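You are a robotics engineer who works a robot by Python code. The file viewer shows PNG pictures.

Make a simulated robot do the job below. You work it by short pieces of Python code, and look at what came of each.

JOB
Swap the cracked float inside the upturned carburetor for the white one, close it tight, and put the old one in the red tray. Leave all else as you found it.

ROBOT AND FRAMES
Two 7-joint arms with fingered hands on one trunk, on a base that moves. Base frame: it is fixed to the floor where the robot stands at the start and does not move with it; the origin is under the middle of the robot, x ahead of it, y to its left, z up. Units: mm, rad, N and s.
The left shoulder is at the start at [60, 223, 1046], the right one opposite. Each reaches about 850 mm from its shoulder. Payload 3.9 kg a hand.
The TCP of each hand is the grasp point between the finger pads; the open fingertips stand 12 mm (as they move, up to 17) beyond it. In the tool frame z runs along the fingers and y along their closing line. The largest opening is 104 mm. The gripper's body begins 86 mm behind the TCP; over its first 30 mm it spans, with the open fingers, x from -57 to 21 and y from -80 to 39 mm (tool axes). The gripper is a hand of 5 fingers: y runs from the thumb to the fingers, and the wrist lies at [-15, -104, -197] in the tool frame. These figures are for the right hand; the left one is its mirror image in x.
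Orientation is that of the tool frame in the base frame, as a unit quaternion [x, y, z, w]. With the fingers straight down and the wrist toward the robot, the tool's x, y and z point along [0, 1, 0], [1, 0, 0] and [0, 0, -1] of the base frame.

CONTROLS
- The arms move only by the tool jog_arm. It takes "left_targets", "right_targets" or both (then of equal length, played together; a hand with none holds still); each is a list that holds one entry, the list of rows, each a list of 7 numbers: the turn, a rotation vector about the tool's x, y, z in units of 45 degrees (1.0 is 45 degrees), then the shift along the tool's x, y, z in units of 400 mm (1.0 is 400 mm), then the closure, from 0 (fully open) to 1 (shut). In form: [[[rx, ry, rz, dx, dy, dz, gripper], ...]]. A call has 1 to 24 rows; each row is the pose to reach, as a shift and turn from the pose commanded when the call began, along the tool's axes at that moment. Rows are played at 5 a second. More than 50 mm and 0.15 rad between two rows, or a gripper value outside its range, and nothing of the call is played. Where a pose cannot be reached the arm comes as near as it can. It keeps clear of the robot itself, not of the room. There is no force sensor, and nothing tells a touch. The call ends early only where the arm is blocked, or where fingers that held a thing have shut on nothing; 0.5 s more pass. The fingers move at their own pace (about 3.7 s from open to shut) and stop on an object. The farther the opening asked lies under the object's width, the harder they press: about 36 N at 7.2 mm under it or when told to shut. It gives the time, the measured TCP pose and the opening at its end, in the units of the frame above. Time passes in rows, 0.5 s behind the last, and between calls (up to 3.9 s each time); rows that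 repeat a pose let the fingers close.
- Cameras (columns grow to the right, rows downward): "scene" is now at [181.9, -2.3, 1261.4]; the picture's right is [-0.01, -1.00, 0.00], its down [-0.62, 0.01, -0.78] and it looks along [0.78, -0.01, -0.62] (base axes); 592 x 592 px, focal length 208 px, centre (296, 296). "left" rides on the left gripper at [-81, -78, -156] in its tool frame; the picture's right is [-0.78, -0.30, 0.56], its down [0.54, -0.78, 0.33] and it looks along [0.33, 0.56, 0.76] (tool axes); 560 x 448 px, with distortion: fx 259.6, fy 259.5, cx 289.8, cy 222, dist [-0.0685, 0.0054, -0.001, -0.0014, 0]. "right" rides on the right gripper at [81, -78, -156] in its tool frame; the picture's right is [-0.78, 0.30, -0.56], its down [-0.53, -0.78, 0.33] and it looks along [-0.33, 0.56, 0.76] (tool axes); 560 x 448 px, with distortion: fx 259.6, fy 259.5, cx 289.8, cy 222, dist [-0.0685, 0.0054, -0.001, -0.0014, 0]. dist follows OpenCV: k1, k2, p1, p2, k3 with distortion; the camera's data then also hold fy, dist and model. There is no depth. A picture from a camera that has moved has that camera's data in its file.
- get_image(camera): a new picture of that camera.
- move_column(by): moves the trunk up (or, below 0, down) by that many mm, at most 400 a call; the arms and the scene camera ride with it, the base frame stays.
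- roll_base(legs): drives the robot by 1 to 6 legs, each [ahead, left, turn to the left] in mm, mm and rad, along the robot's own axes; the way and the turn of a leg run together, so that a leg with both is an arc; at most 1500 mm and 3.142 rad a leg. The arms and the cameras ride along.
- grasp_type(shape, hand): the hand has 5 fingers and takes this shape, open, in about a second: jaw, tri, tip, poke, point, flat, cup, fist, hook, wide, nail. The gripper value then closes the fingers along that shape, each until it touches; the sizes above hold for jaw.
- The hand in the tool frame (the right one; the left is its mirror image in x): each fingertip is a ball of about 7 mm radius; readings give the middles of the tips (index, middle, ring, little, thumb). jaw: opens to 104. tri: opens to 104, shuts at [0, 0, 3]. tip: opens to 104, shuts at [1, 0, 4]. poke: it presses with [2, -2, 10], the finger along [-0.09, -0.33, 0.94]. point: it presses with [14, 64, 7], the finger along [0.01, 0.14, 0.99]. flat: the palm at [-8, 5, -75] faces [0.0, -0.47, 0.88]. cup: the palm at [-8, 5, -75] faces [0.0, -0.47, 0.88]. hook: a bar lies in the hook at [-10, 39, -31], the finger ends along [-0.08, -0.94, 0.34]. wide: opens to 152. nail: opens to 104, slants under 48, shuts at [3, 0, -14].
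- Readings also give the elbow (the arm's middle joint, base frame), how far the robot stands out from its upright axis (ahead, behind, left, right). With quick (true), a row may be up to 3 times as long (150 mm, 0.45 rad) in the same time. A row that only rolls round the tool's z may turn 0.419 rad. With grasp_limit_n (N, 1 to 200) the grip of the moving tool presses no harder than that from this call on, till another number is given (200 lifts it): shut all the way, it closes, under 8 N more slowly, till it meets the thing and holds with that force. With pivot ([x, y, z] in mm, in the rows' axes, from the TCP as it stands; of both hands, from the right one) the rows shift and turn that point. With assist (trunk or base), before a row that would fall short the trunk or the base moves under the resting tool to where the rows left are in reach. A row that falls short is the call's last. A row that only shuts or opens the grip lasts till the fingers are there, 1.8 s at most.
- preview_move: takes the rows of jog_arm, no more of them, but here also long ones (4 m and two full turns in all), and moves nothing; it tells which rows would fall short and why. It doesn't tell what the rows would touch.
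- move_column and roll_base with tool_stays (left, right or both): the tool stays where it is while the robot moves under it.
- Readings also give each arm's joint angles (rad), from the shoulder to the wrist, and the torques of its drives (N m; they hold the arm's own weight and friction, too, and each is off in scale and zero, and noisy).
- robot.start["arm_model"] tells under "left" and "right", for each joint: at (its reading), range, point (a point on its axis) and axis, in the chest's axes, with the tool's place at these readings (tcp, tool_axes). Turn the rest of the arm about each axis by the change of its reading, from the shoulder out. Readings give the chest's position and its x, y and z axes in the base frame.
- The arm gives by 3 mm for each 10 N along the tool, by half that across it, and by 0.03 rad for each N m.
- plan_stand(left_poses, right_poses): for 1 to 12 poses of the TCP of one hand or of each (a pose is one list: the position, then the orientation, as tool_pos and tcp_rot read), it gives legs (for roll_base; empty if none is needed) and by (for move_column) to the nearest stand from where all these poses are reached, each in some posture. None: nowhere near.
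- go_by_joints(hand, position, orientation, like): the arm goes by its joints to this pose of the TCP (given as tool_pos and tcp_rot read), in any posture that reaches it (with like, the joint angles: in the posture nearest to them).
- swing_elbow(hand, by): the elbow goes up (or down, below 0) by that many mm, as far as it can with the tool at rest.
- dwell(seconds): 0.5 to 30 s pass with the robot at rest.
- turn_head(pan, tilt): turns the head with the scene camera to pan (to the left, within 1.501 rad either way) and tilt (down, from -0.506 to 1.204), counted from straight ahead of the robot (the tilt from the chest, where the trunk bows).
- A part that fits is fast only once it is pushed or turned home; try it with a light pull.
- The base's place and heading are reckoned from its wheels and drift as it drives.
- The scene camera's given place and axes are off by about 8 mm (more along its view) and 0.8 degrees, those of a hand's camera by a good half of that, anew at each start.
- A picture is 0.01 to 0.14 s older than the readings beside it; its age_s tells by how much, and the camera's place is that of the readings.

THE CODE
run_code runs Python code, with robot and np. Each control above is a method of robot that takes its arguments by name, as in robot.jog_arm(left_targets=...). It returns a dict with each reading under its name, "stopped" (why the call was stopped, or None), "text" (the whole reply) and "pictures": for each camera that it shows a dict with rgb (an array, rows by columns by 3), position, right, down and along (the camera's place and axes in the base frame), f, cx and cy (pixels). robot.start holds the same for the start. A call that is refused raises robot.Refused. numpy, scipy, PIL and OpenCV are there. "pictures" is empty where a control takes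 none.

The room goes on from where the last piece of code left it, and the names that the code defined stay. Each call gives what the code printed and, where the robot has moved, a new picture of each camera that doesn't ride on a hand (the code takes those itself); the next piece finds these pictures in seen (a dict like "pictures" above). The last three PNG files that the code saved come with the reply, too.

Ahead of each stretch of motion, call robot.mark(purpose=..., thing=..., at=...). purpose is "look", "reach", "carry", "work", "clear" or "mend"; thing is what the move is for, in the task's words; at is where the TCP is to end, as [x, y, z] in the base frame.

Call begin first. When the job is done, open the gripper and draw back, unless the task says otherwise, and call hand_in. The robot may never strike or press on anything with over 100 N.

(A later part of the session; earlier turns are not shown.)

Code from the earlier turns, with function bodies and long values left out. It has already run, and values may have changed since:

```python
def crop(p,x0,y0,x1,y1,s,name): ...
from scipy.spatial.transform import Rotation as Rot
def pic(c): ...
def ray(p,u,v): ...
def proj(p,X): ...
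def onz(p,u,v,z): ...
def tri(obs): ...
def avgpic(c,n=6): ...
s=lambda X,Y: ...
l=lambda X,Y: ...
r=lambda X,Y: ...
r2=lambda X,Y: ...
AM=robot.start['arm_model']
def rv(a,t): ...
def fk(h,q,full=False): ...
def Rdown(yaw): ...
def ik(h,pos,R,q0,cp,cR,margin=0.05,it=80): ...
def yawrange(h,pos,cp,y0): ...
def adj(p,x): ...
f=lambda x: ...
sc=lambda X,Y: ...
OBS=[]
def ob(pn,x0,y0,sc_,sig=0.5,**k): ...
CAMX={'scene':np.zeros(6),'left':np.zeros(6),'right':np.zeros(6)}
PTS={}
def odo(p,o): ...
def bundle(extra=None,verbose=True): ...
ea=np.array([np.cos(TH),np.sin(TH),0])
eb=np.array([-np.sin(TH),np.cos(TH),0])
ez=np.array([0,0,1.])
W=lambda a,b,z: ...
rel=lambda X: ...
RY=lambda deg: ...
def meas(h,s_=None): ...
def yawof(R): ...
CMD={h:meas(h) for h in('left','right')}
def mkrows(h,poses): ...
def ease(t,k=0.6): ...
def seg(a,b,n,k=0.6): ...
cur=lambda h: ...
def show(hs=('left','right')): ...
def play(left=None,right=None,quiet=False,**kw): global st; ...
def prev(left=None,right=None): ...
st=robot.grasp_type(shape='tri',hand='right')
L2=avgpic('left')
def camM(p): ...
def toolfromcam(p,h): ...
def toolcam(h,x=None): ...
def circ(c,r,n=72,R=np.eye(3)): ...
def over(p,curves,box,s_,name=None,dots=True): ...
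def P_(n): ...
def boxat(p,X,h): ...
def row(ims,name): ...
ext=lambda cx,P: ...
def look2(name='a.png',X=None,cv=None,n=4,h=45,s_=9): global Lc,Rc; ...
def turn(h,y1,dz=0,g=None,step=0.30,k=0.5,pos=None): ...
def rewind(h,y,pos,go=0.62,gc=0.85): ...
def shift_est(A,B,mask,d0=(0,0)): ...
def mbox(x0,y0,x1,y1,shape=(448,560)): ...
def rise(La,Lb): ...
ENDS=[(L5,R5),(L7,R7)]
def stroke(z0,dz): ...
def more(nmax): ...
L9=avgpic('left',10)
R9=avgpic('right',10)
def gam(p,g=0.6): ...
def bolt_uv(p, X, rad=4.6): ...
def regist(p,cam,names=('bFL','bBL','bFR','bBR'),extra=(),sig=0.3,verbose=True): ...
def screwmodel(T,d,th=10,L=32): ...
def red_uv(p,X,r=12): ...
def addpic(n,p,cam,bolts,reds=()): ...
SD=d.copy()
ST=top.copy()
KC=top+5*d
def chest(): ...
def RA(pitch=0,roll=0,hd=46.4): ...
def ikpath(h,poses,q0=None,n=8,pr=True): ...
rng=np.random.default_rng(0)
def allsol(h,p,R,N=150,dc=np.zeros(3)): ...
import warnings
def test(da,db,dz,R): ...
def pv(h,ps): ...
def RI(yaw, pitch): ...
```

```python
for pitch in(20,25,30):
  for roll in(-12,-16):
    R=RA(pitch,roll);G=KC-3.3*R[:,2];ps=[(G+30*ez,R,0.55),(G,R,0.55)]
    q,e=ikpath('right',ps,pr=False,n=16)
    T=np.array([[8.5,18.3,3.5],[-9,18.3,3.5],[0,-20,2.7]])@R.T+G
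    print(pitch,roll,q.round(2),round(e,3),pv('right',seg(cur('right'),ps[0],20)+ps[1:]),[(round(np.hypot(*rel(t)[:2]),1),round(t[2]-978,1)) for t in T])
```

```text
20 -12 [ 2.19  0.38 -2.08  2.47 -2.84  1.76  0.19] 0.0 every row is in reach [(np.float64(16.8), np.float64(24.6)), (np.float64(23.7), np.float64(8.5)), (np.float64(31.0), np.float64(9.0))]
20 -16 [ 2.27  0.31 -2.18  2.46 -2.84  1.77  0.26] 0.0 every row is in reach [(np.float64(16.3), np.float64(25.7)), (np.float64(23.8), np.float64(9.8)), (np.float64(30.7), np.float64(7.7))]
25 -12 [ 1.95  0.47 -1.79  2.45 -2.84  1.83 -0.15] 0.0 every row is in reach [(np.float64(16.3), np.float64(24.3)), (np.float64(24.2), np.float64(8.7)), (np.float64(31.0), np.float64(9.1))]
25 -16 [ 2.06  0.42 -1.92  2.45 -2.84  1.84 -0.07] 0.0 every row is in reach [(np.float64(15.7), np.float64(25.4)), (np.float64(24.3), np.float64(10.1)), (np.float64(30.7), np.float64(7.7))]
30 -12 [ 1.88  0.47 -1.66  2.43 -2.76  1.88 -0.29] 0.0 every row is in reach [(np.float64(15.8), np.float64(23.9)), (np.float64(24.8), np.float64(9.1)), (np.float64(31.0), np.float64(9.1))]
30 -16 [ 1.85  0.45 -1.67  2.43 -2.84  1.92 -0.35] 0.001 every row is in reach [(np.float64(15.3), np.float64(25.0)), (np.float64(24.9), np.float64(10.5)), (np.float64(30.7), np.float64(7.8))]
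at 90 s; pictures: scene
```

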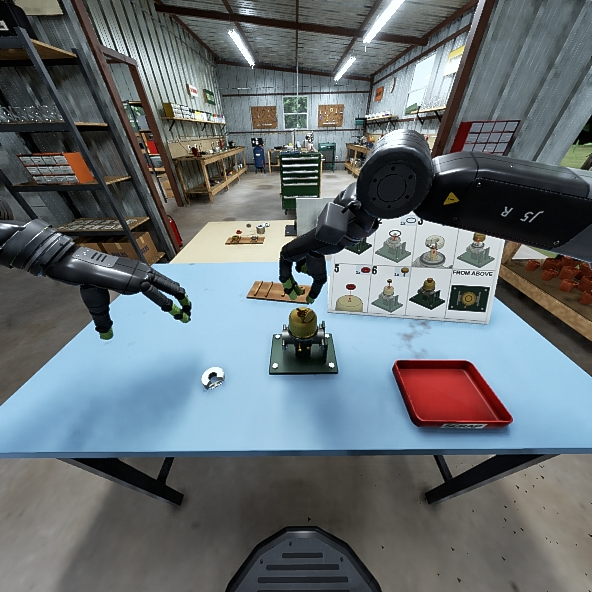

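```python
PIT,ROL=25,-13
RG=RA(PIT,ROL);G=KC-3.3*RG[:,2]
p0=CMD['right'][0];p1=G+24*ez-6*SD;ps=[];n=21
for i in range(1,n+1):
    t=ease(i/n,0.4);u=t**1.5
    R=rv(SD,np.radians(ROL*u))@RY(55+(-43.6-55)*t)@rv([0,1,0],np.radians((90-PIT)*u))
    ps.append((p0+(p1-p0)*t+16*np.sin(np.pi*t)*ez,R,max(0.55,0.85-0.05*i)))
print(pv('right',ps))
robot.mark(purpose='mend',thing='thumb screw lying on the bowl',at=G.round().tolist())
play(right=ps,grasp_limit_n=6)
print(rel(np.array(st['right_elbow'])))
L10=avgpic('left');R10=avgpic('right');t,R=toolfromcam(R10,'right');print(rel(t),rel(CMD['right'][0]),Rot.from_matrix(R@CMD['right'][1].T).as_rotvec())
crop(R10,0,0,560,448,2.5,'r.png')
cv=screwmodel(ST,SD,10,31)
row([over(gam(adj(L10,CAMX['left'])),cv,(225,20,325,120),8),over(gam(adj(R10,CAMX['right'])),cv,boxat(R10,KC,50),8)],'a.png')
```

```text
every row is in reach
right t 95.2 rel [ -22.8  -14.8 1015.7] yaw -43.9 meas-cmd [-0.4 -0.8 -0.7] [ 0.003  0.002 -0.005] w 45.1 stopped None
   q [2.154, 0.452, -1.868, 2.48, -2.693, 1.789, -0.03] tq [13.04, -0.11, 7.45, -2.21, -0.9, 0.38, 0.0]
   tips [[9.4, 30.2, 4.7], [-9.0, 29.8, 3.6], [-25.4, -6.8, -55.0], [-35.8, -7.7, -61.5], [0.6, -31.8, 2.9]]
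[-149.7 -339.  1165. ]
[ -21.5  -15.  1015.9] [ -22.4  -14.  1016.4] [ 0.00329287  0.00271458 -0.00610408]
at 95 s; pictures: scene, r.png, a.png
```

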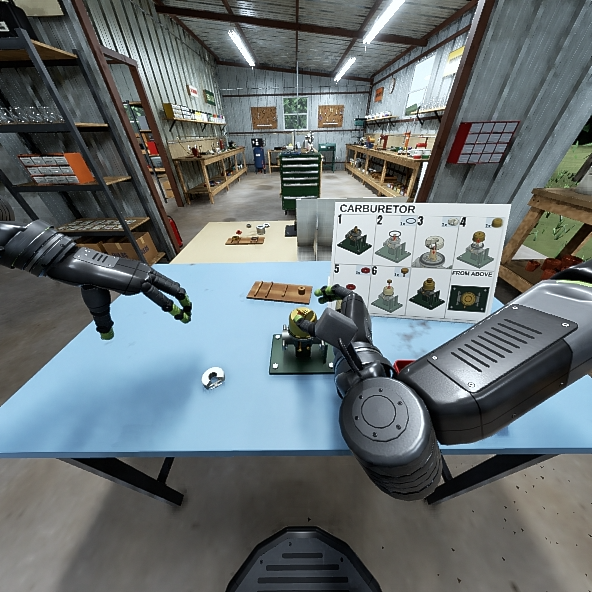

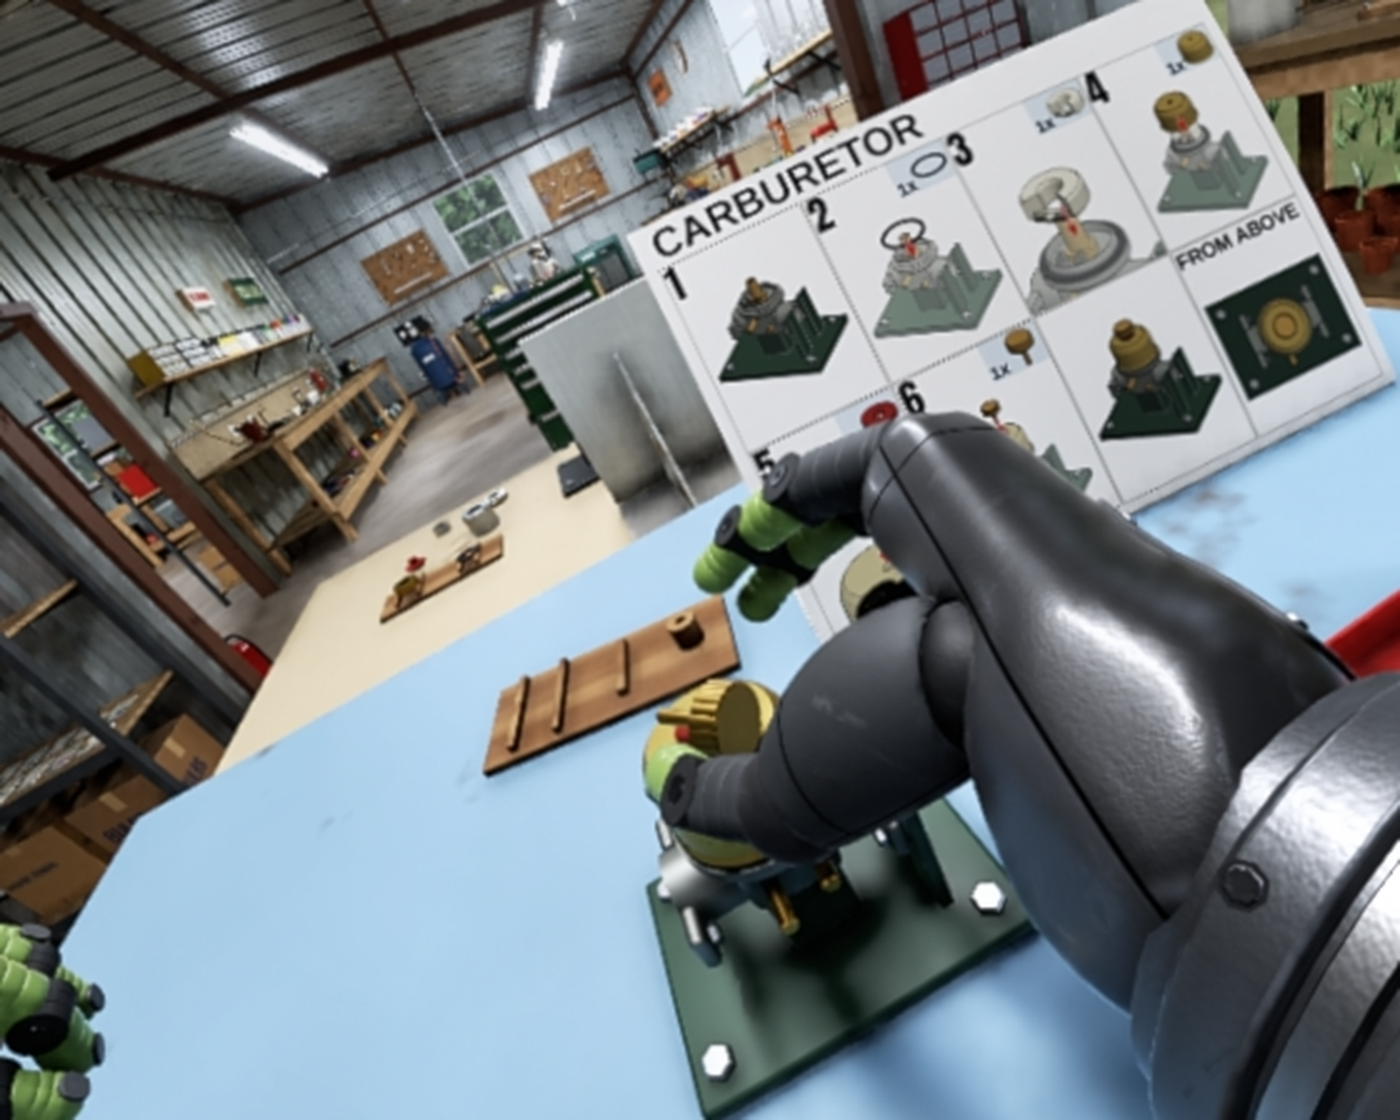

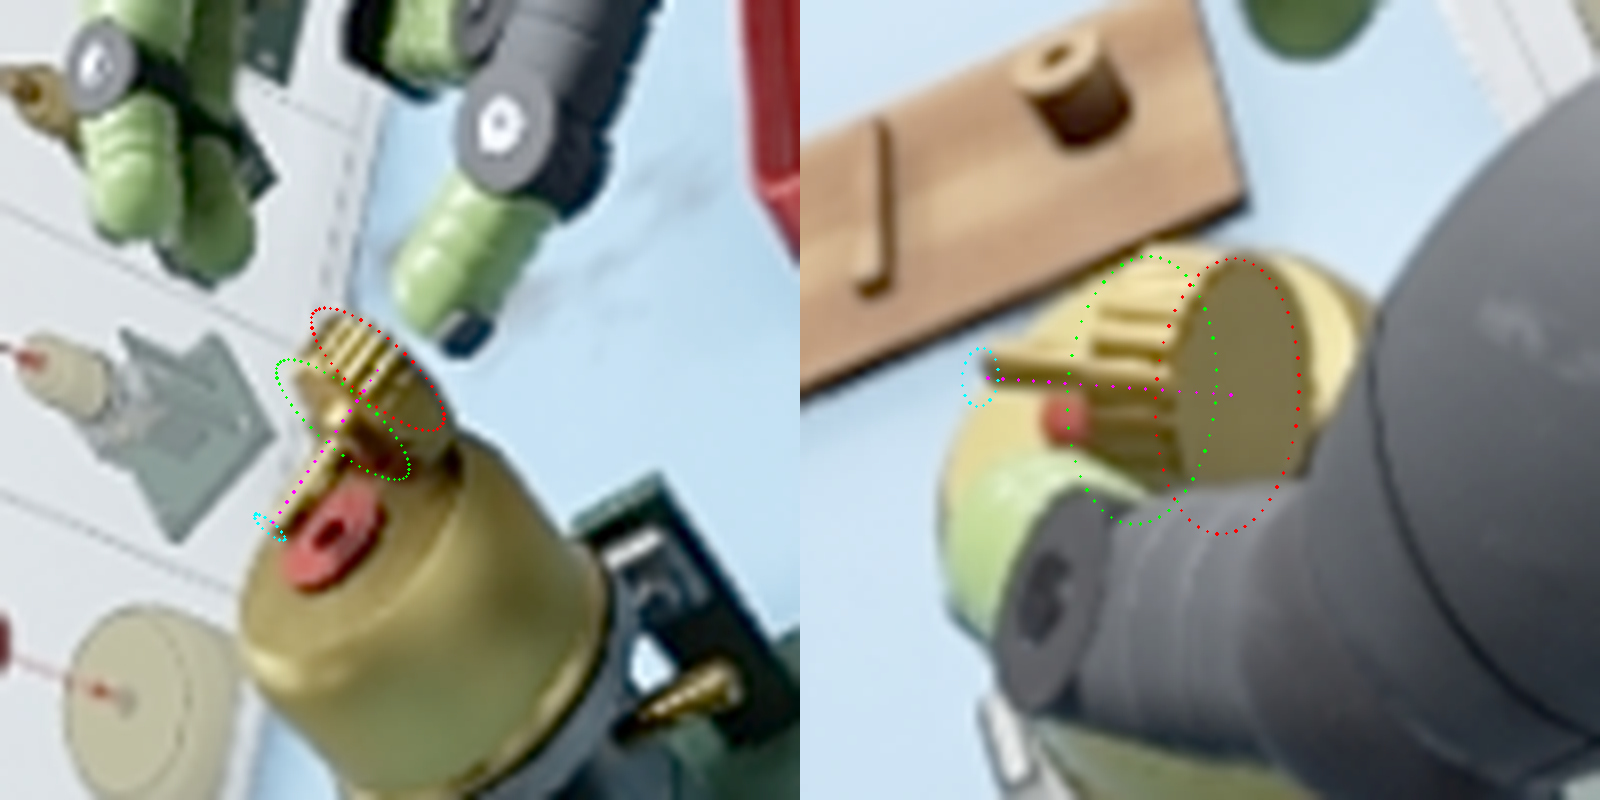

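```python
addpic('R10',R10,'right',('bFL','bFR'))
b=boxat(R10,KC,50)
ob('R10',b[0],b[1],8,sig=0.35,sock=(257,55),dFR=(447,196),sTop=(441,389),sTip=(190,368))
ob('R10',0,0,2.5,dFL=(484,770),dBL=(501,690))
ob('R9',220,245,16,sig=0.3,sTop=(385,788),sTip=(690,285))
ob('L9',245,50,18,sig=0.4,sTip=(282,660))
addpic('L10',L10,'left',(),('w1','w2'))
s0=shift_est(L2['rgb'],L10['rgb'],mbox(280,125,350,190));print(s0)
OBS+=[('L10',o[1],o[2]+s0[0],o[3]+s0[1],0.4) for o in OBS if o[0]=='L2' and o[1] in('bFL','bBL','bFR','knob','dFR')]
ob('L10',225,20,8,sig=0.4,sTip=(284,524))
import types
src_sig=None
# per-picture pose noise is nearer 1 mm and 0.003 rad
bundle.__code__=bundle.__code__.replace(co_consts=tuple(c.replace(co_consts=tuple({0.002:0.003,0.5:0.9}.get(k,k) if isinstance(k,float) else k for k in c.co_consts)) if isinstance(c,types.CodeType) and c.co_name=='f' else c for c in bundle.__code__.co_consts))
px=bundle(ext);K=PTS['knob']
ST=PTS['sTop'];d=PTS['sTip']-ST;print('top',rel(ST),'tip',rel(PTS['sTip']),np.linalg.norm(d),np.degrees(np.arctan2(d@eb,d@ea)),rel(K))
def tooltrue(q,h):
    tc=toolcam(h);R=camM(q)@camM(tc).T;return q['position']-R@tc['position'],R
t,R=tooltrue(P_('R10'),'right');print(rel(t)-rel(CMD['right'][0]),Rot.from_matrix(R@CMD['right'][1].T).as_rotvec())
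cv=screwmodel(ST,d,10,np.linalg.norm(d))+[circ(np.r_[K[:2],977.5],23.5),circ(np.r_[K[:2],980.5],10,36)]
row([over(gam(P_('L10')),cv,(245,50,305,110),13),over(gam(P_('R10')),cv,boxat(R10,KC,35),11)],'a.png')
```

```text
[0.20064933 0.09990247]
scene [-0.0027 -0.0182  0.0121] [ 0.7 -7.5  8. ] sd [0.0041 0.0041 0.0037] [2.1 2.4 2.2]
left [ 0.0009  0.0059 -0.005 ] [-0.7 -0.8  4.2] sd [0.0025 0.0023 0.0024] [0.7 0.7 1.3]
right [-0.0022  0.0072  0.0038] [0.5 1.7 3.5] sd [0.0018 0.002  0.0023] [0.6 0.5 0.9]
odo [4.291 0.336 0.   ] rms 0.54 max 2.6
bBL [851.2  -3.4 866.6] [0.5 0.5 0.9]
bBR [ 893.4 -117.8  866.6] [0.6 0.5 0.9]
bFL [774.3 -31.4 866.6] [0.5 0.5 0.9]
bFR [ 816.1 -145.8  866.5] [0.5 0.5 0.9]
cTR [1226.3 -473.  1115.5] [4.  3.1 1.7]
dBL [1062.3  176.6  856.5] [1.5 1.4 1.3]
dBR [1096.   -20.1  856.5] [1.5 1.  1.2]
dFL [974.9 159.5 856.5] [1.3 1.2 1.2]
dFR [1008.2  -35.6  856.6] [0.9 0.7 1.2]
knob [833.8 -74.2 994. ] [0.5 0.4 0.8]
n5 [1052.9  -99.7  964.2] [1.1 0.8 1.2]
sTip [831.3 -63.2 991.5] [0.7 0.5 0.9]
sTop [818.9 -91.5 991.3] [0.9 0.5 1.3]
sock [1.0471e+03 1.0000e+00 8.7850e+02] [1.2 0.8 1.4]
w1 [1037.7 -145.7  922.8] [0.9 0.7 1. ]
w2 [1068.6 -174.8  964.4] [1.  0.8 1. ]
top [-20.1 -11.3 991.3] tip [  1.4  11.  991.5] 30.92327884167848 45.959489576071306 [-0.00e+00 -2.00e-01  9.94e+02]
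[ 0.6  0.  -0.7] [ 0.00405873  0.00260352 -0.00338051]
at 95 s; pictures: a.png
```

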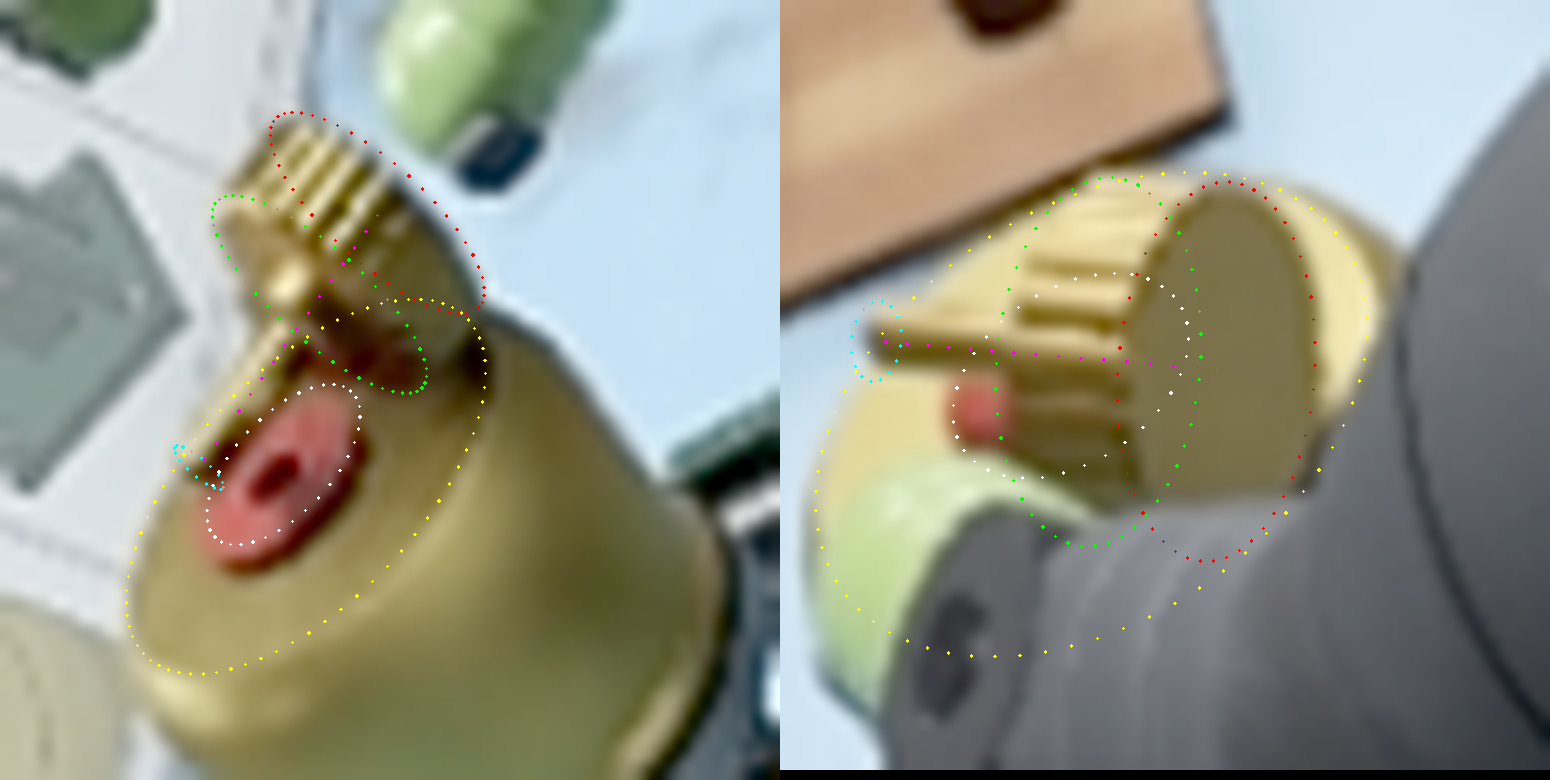

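```python
KC=W(-16.4,-7.6,991.0)
G=KC-RG@np.array([-0.2,0,3.2])-(0.5*ea-0.3*eb-0.7*ez)
ps=seg(cur('right'),(G,RG,0.63),6)
print(pv('right',ps))
play(right=ps)
L11=avgpic('left');R11=avgpic('right')
R11r=regist(R11,'right',('bFL','bFR'));t,R=tooltrue(R11r,'right');print('knob in tool',(R.T@(KC-t)).round(1))
def leftreg(p):
    s0=shift_est(L2['rgb'],p['rgb'],mbox(280,125,350,190));q=P_('L2');q=dict(q);q['cx']+=s0[0];q['cy']+=s0[1];q['rgb']=p['rgb'];return q
cv=screwmodel(KC-5*SD,SD,10,31)
row([over(gam(leftreg(L11)),cv,(235,30,315,110),10),over(gam(R11r),cv,boxat(R11,KC,45),9)],'a.png')
```

```text
every row is in reach
right t 96.9 rel [-20.   -9.8 993.4] yaw -43.9 meas-cmd [-0.9 -0.7  0.2] [ 0.003  0.002 -0.005] w 37.5 stopped None
   q [2.225, 0.372, -2.021, 2.461, -2.705, 1.756, 0.12] tq [13.47, -0.1, 6.73, -1.89, -0.81, 0.57, -0.03]
   tips [[9.5, 26.3, 4.0], [-9.3, 25.9, 4.0], [-24.8, -6.6, -56.5], [-36.3, -8.7, -61.8], [0.0, -26.6, 2.7]]
right before [[0.6, -1.2], [0.6, -0.8]] after [-0.  -0.1  0.   0. ] [0.0015 0.0013 0.0001] [ 0.3 -0.3  0.2]
knob in tool [-1.7 -0.3  4. ]
at 97 s; pictures: scene, a.png
```

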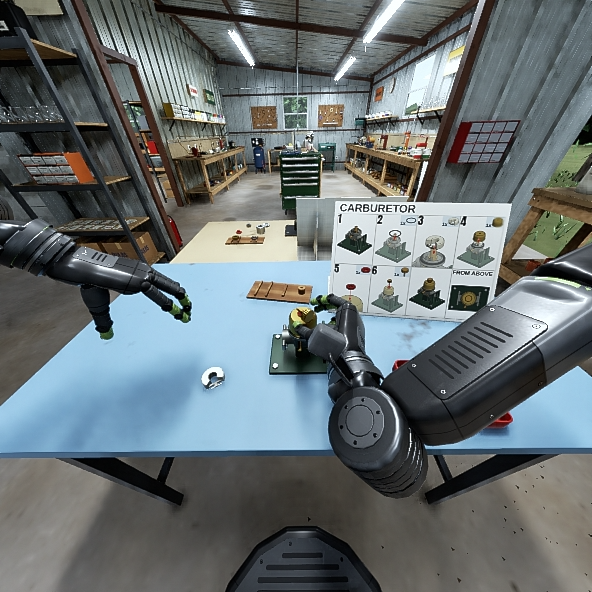

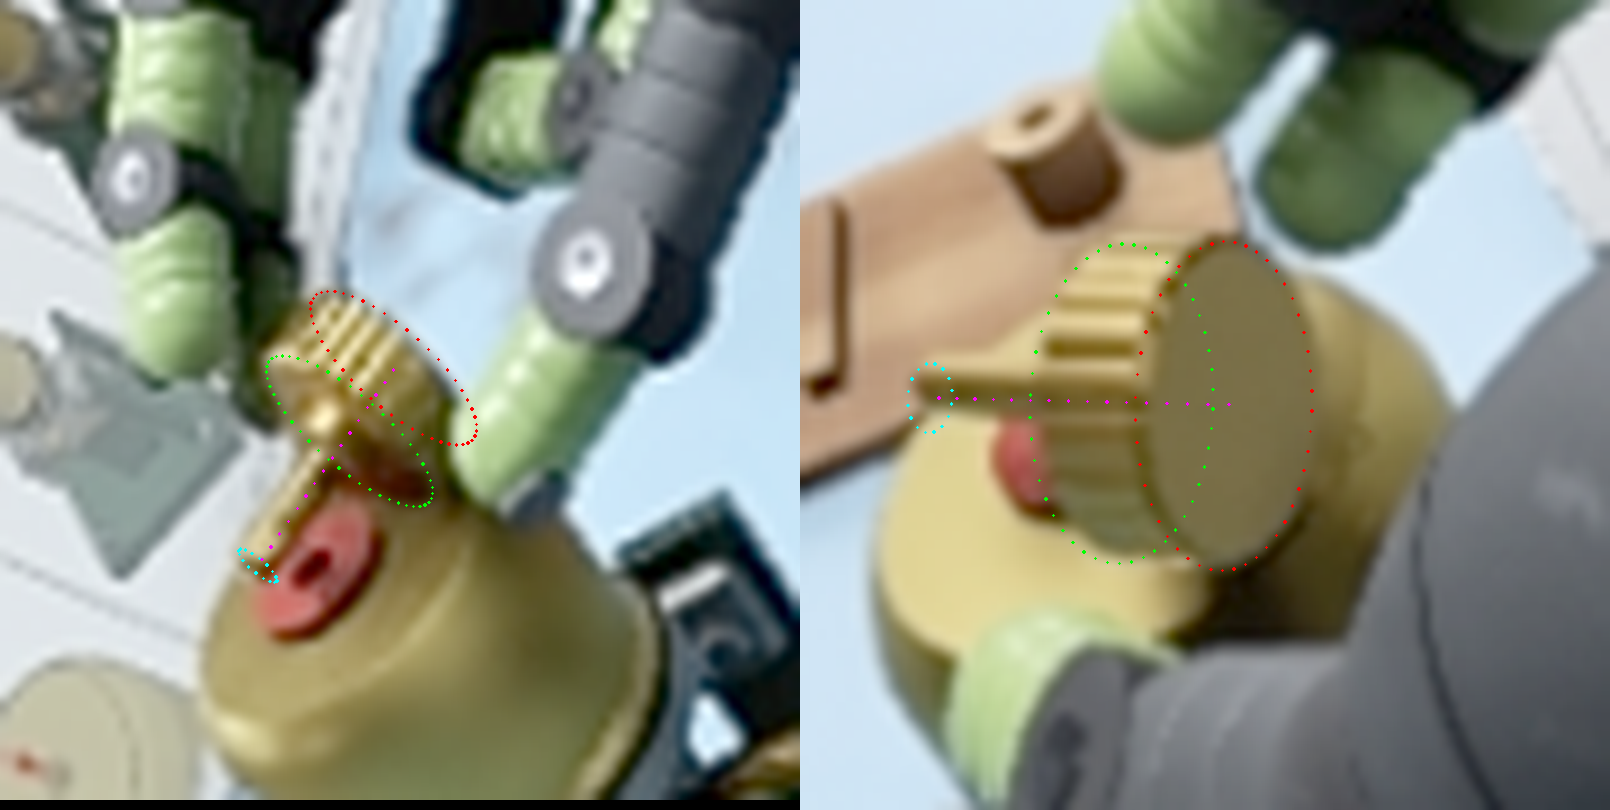

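```python
p=CMD['right'][0]+RG@np.array([-1.1,0,0.5])
play(right=[(p,RG,0.68),(p,RG,0.70),(p,RG,0.86)],grasp_limit_n=6)
L12=avgpic('left');R12=avgpic('right')
R12r=regist(R12,'right',('bFL','bFR'));t,R=tooltrue(R12r,'right');print('knob in tool',(R.T@(KC-t)).round(1))
row([over(gam(leftreg(L12)),cv,(235,30,315,110),10),over(gam(R12r),cv,boxat(R11,KC,45),9)],'a.png')
```

```text
right t 98.7 rel [-19.3  -8.6 992.7] yaw -43.9 meas-cmd [-0.4  0.7  0.7] [ 0.003  0.002 -0.005] w 22.0 stopped None
   q [2.222, 0.372, -2.023, 2.461, -2.709, 1.756, 0.122] tq [13.32, 0.91, 6.61, -1.78, -0.94, 0.6, 0.03]
   tips [[8.6, 16.8, 4.4], [-8.9, 18.0, 4.0], [-25.3, -7.1, -61.1], [-36.1, -6.1, -65.5], [0.0, -19.1, 3.0]]
right before [[0.8, -0.1], [1.0, -0.0]] after [-0.  -0.   0.1  0. ] [0.0002 0.0017 0.    ] [ 0.4 -0.1 -0.2]
knob in tool [-0.8 -0.1  3.4]
at 99 s; pictures: scene, a.png
```

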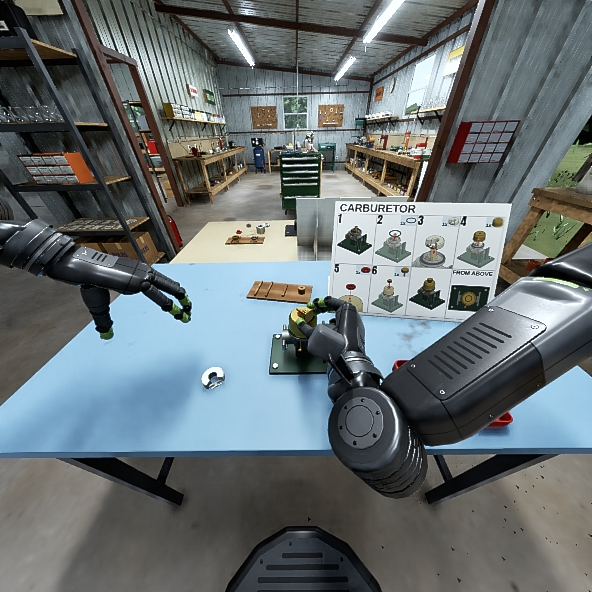

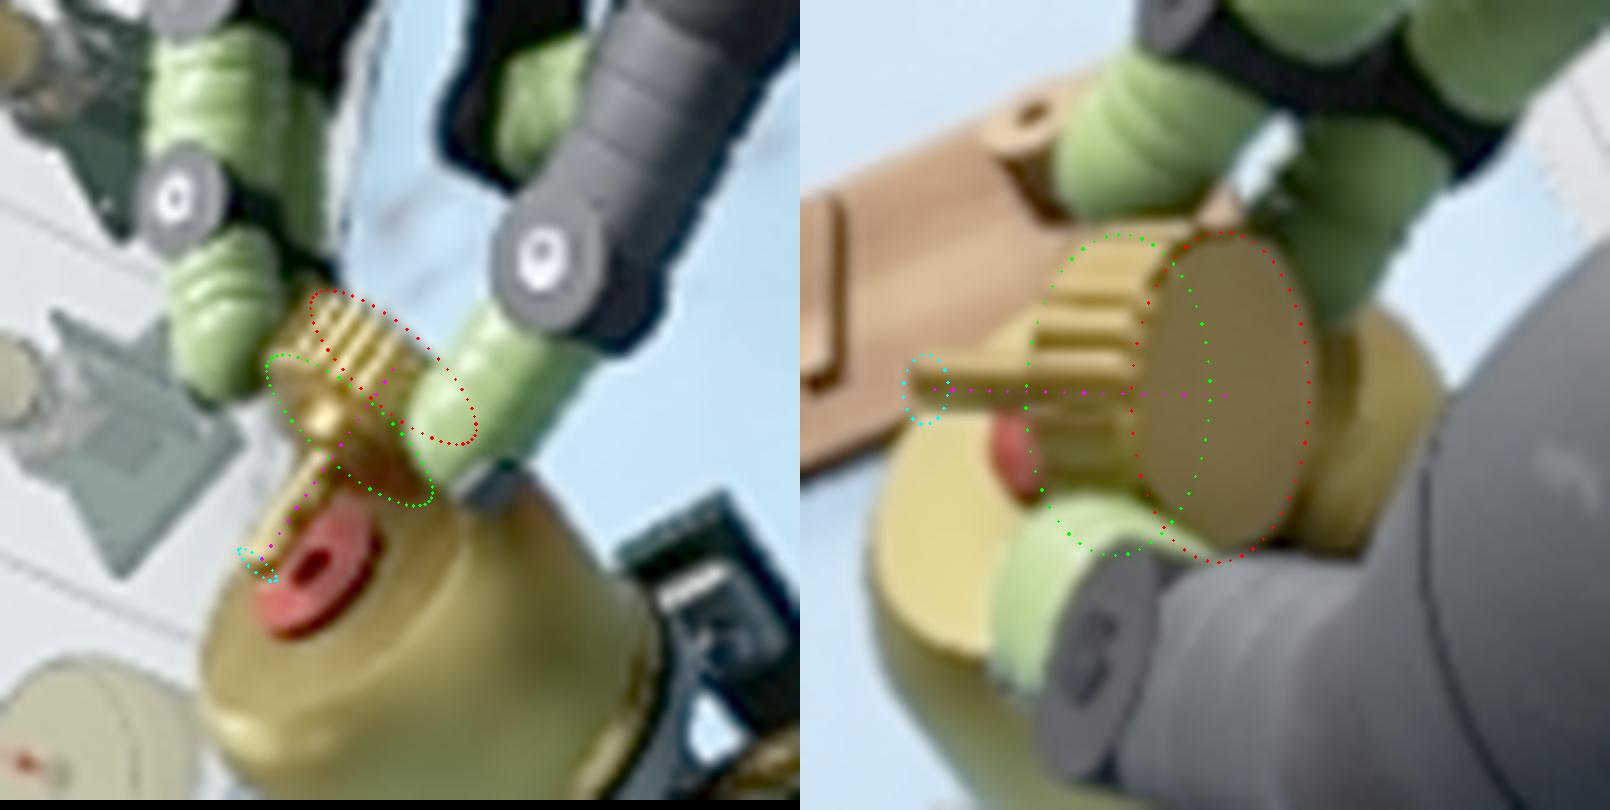

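```python
def ball(p,X,r=7):
    d=X-p['position'];d/=np.linalg.norm(d);u=np.cross(d,ez);u/=np.linalg.norm(u);return circ(X,r,30,np.stack([u,np.cross(d,u),d],1))
ims=[]
for Lp_,Rr,T in((L11,R11r,[[9,26,4],[-9,26,4],[0,-26.6,2.8]]),(L12,R12r,[[8.8,17.5,4],[-9,17.5,4],[0,-19.1,2.8]])):
    t,R=tooltrue(Rr,'right');q=leftreg(Lp_)
    ims.append(over(gam(q),[ball(q,t+R@np.array(a)) for a in T],(240,40,305,105),12))
row(ims,'a.png')
ims=[]
for Lp_,Rr,T,bo in((L9,R9,[[9,14.5,4],[-9,14.5,4],[0,-15.4,2.8]],None),(ENDS[-1][0],ENDS[-1][1],[[8.9,16,4],[-9,16,3.7],[0.4,-17.6,2.6]],None)):
    t,R=tooltrue(regist(Rr,'right',('bFL','bFR','bBR')),'right');q=leftreg(Lp_)
    ims.append(over(gam(q),[ball(q,t+R@np.array(a)) for a in T],boxat(q,t,32),12))
row(ims,'b.png')
```

```text
right before [[-0.6, 0.3], [-0.5, 0.2], [-0.2, -0.1]] after [-0.1  0.1 -0.1 -0.   0.1 -0.1] [ 0.0002 -0.001  -0.0012] [-0.3  0.1 -0.1]
right before [[1.5, 0.9], [1.2, 0.1], [0.8, 0.3]] after [ 0.2  0.2 -0.  -0.1 -0.1 -0. ] [-0.0012  0.0021  0.0002] [0.3 0.5 1.2]
at 99 s; pictures: a.png, b.png
```

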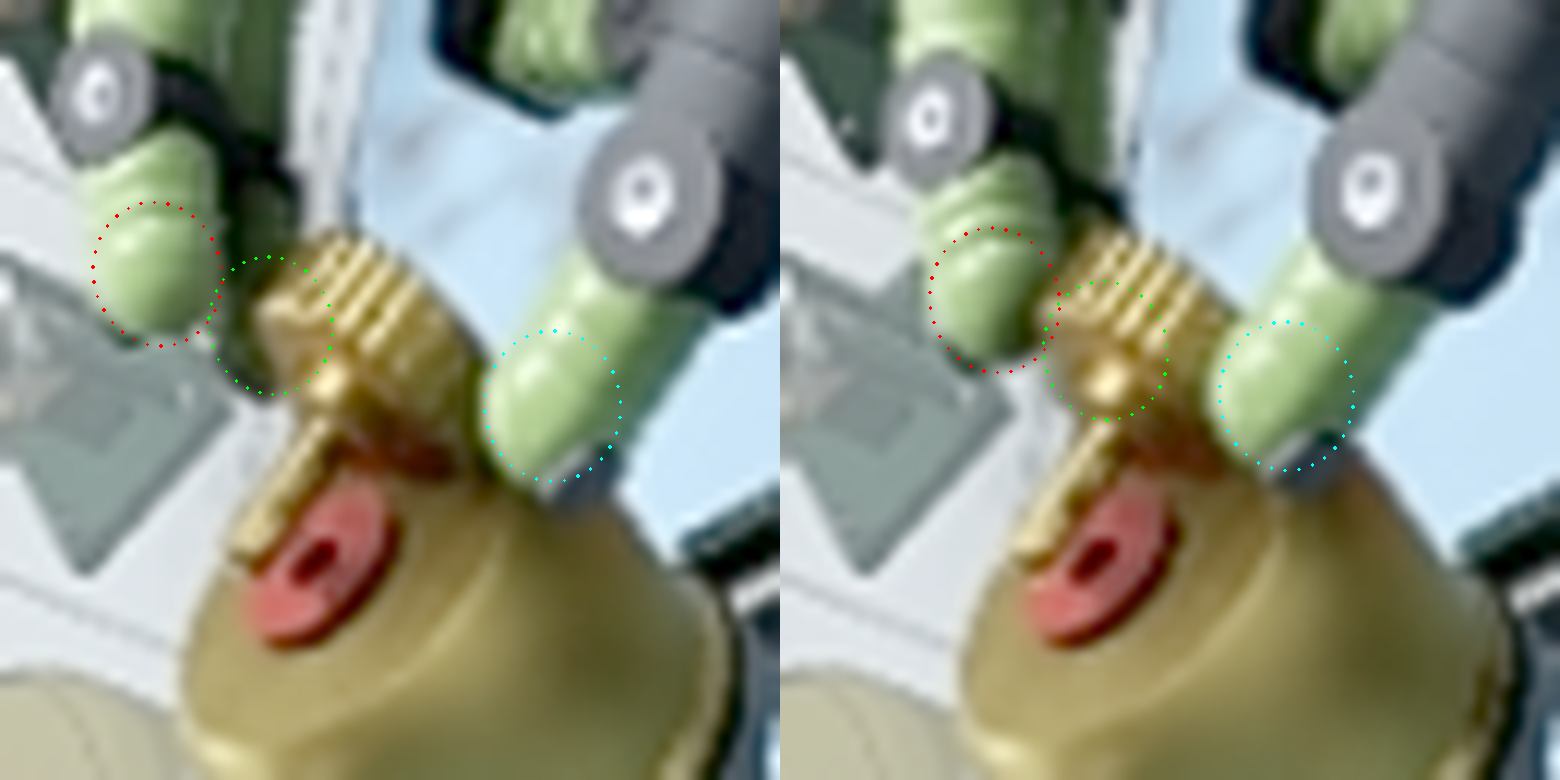

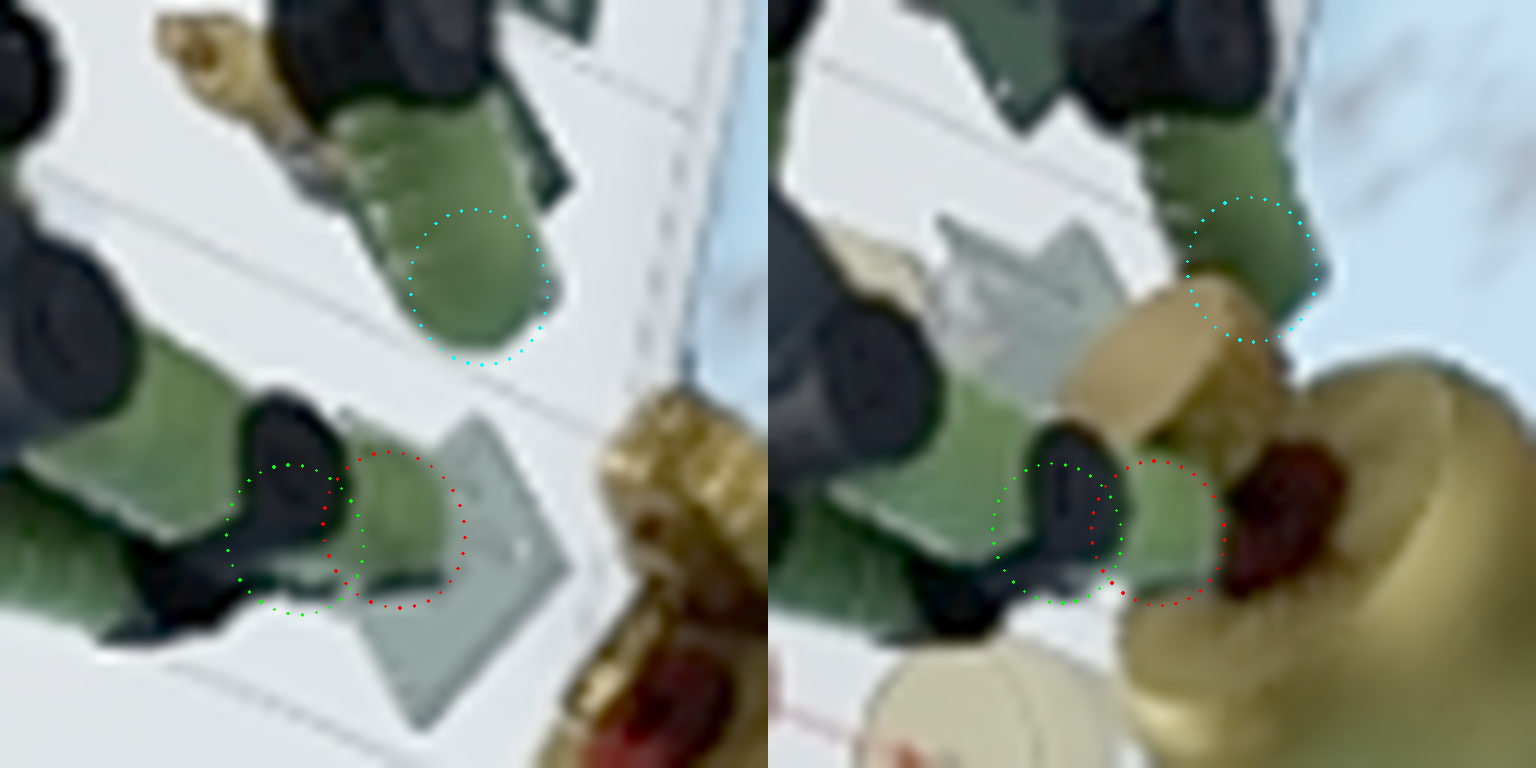

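```python
p,R,g=cur('right')
play(right=seg(cur('right'),(p+6*ez,R,g),3))
L13=avgpic('left');R13=avgpic('right')
t,R=tooltrue(R12r,'right');KT=R.T@(KC-t);DT=R.T@SD
def intool(p,h):
    q=toolcam(h);q['rgb']=p['rgb'];return q
cvT=screwmodel(KT-5*DT,DT,10,31)
row([over(gam(leftreg(L13)),[c+6*ez for c in cv],(235,30,315,110),10),over(gam(intool(R13,'right')),cvT,boxat(R11,KC,45),9)],'a.png')
```

```text
right t 99.9 rel [-19.2  -9.4 998.6] yaw -43.9 meas-cmd [-0.3 -0.1  0.6] [ 0.001  0.004 -0.006] w 22.0 stopped None
   q [2.238, 0.382, -2.007, 2.463, -2.69, 1.747, 0.11] tq [13.75, 1.49, 7.15, -1.89, -0.94, 0.51, -0.01]
   tips [[8.6, 16.8, 4.4], [-8.9, 18.0, 4.0], [-25.1, -6.1, -62.8], [-36.4, -5.6, -69.1], [0.4, -18.8, 2.9]]
at 100 s; pictures: scene, a.png
```

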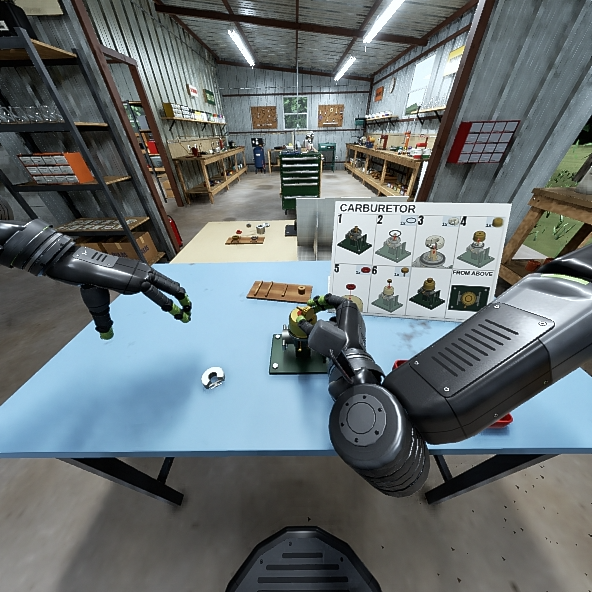

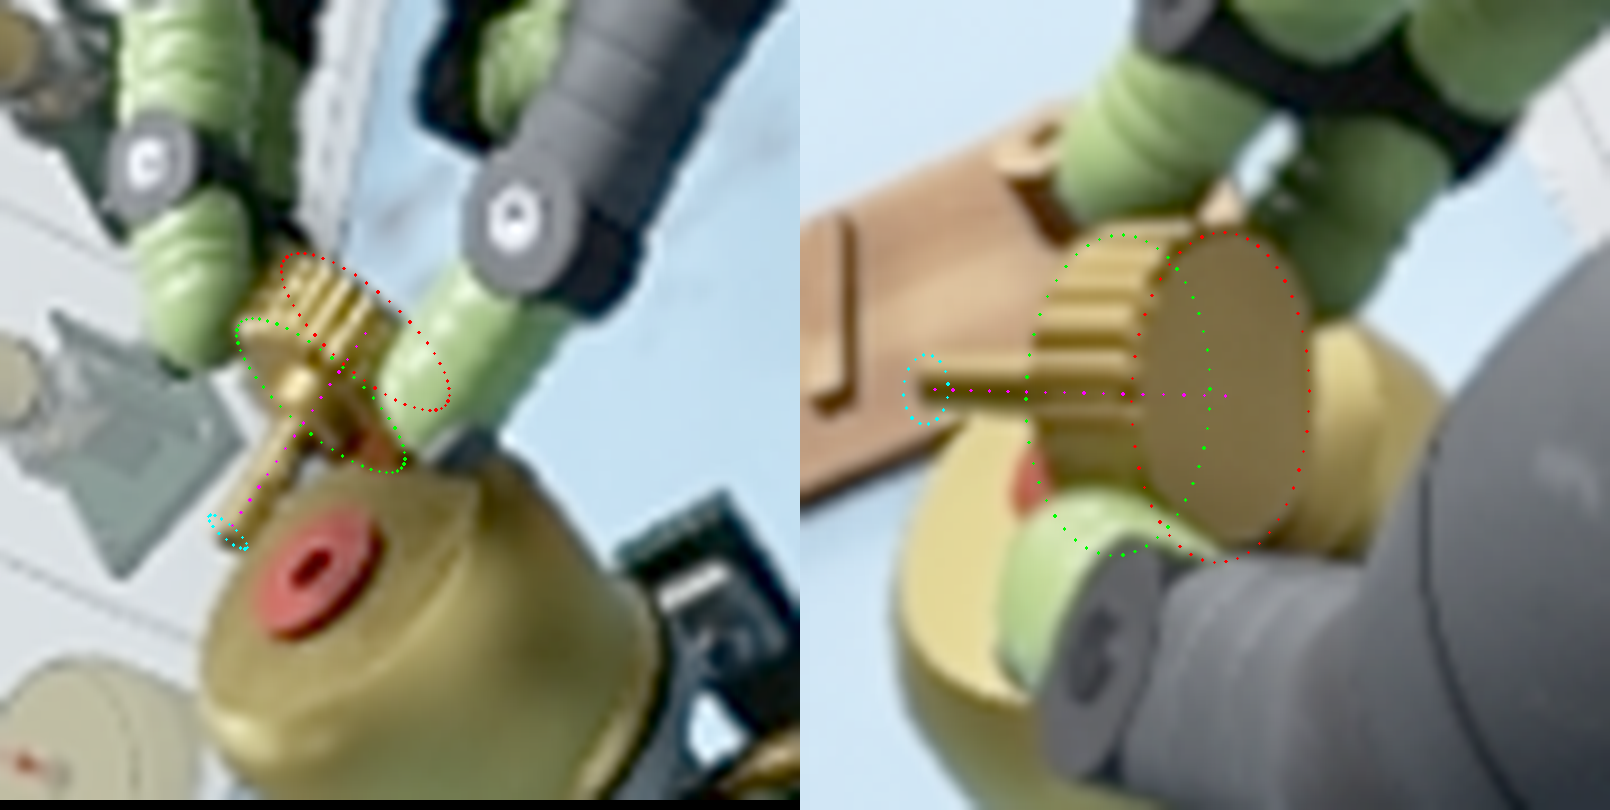

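```python
KT=KT+np.array([-0.3,0.3,0])
def RIs(yaw,DT):
    ax=np.cross(DT,[0,0,1]);return RY(yaw)@rv(ax,np.arcsin(np.linalg.norm(ax)))
Rf=RIs(50,DT);print(Rf@DT)
k0=CMD['right'][0]+RG@KT;k1=W(0.3,1.0,1013);n=23;ps=[]
Rend=RY(50)@rv([0,1,0],np.radians(-PIT));wcorr=Rot.from_matrix(Rend.T@Rf).as_rotvec()
for i in range(1,n+1):
    t=ease(i/n,0.35);u=1-(1-t)**1.15;v=t**1.15
    R=rv(SD,np.radians(ROL*(1-u)))@RY(-43.6+93.6*v)@rv([0,1,0],np.radians(65-90*u))@Rot.from_rotvec(wcorr*t).as_matrix()
    k=k0+(k1-k0)*t+12*np.sin(np.pi*t)*ez
    ps.append((k-R@KT,R,0.86))
print(min((p+R@(KT+26*DT))[2] for p,R,g in ps),max(np.linalg.norm(Rot.from_matrix(a[1].T@b[1]).as_rotvec()) for a,b in zip(ps,ps[1:])))
r_=pv('right',ps);print(r_)
if r_.startswith('every'):
    robot.mark(purpose='mend',thing='thumb screw, back into its washer',at=W(0,0,996).round().tolist())
    play(right=ps)
    L14=avgpic('left',8);R14=avgpic('right',8)
    crop(R14,0,0,560,448,2.5,'r.png')
    p,R,g=cur('right')
    row([over(gam(leftreg(L14)),[c@R.T+p for c in cvT],(220,30,300,110),10),over(gam(intool(R14,'right')),cvT,(215,225,315,325),8)],'a.png')
```

```text
[ 5.17382153e-17 -4.80259323e-18 -1.00000000e+00]
987.0 0.11718557177270253
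every row is in reach
right t 104.9 rel [-2.4000e+00  1.0000e+00  1.0153e+03] yaw 49.8 meas-cmd [-0.6 -1.4 -0.3] [ 0.005  0.006 -0.004] w 21.5 stopped None
   q [2.475, 0.412, -1.862, 1.955, -1.684, 1.049, -2.499] tq [13.45, 1.77, 8.31, -3.81, -0.79, -0.24, 0.05]
   tips [[8.6, 16.8, 4.4], [-8.9, 18.0, 4.0], [-25.3, -5.5, -64.0], [-36.8, -5.6, -70.9], [1.0, -18.7, 2.9]]
at 105 s; pictures: scene, r.png, a.png
```

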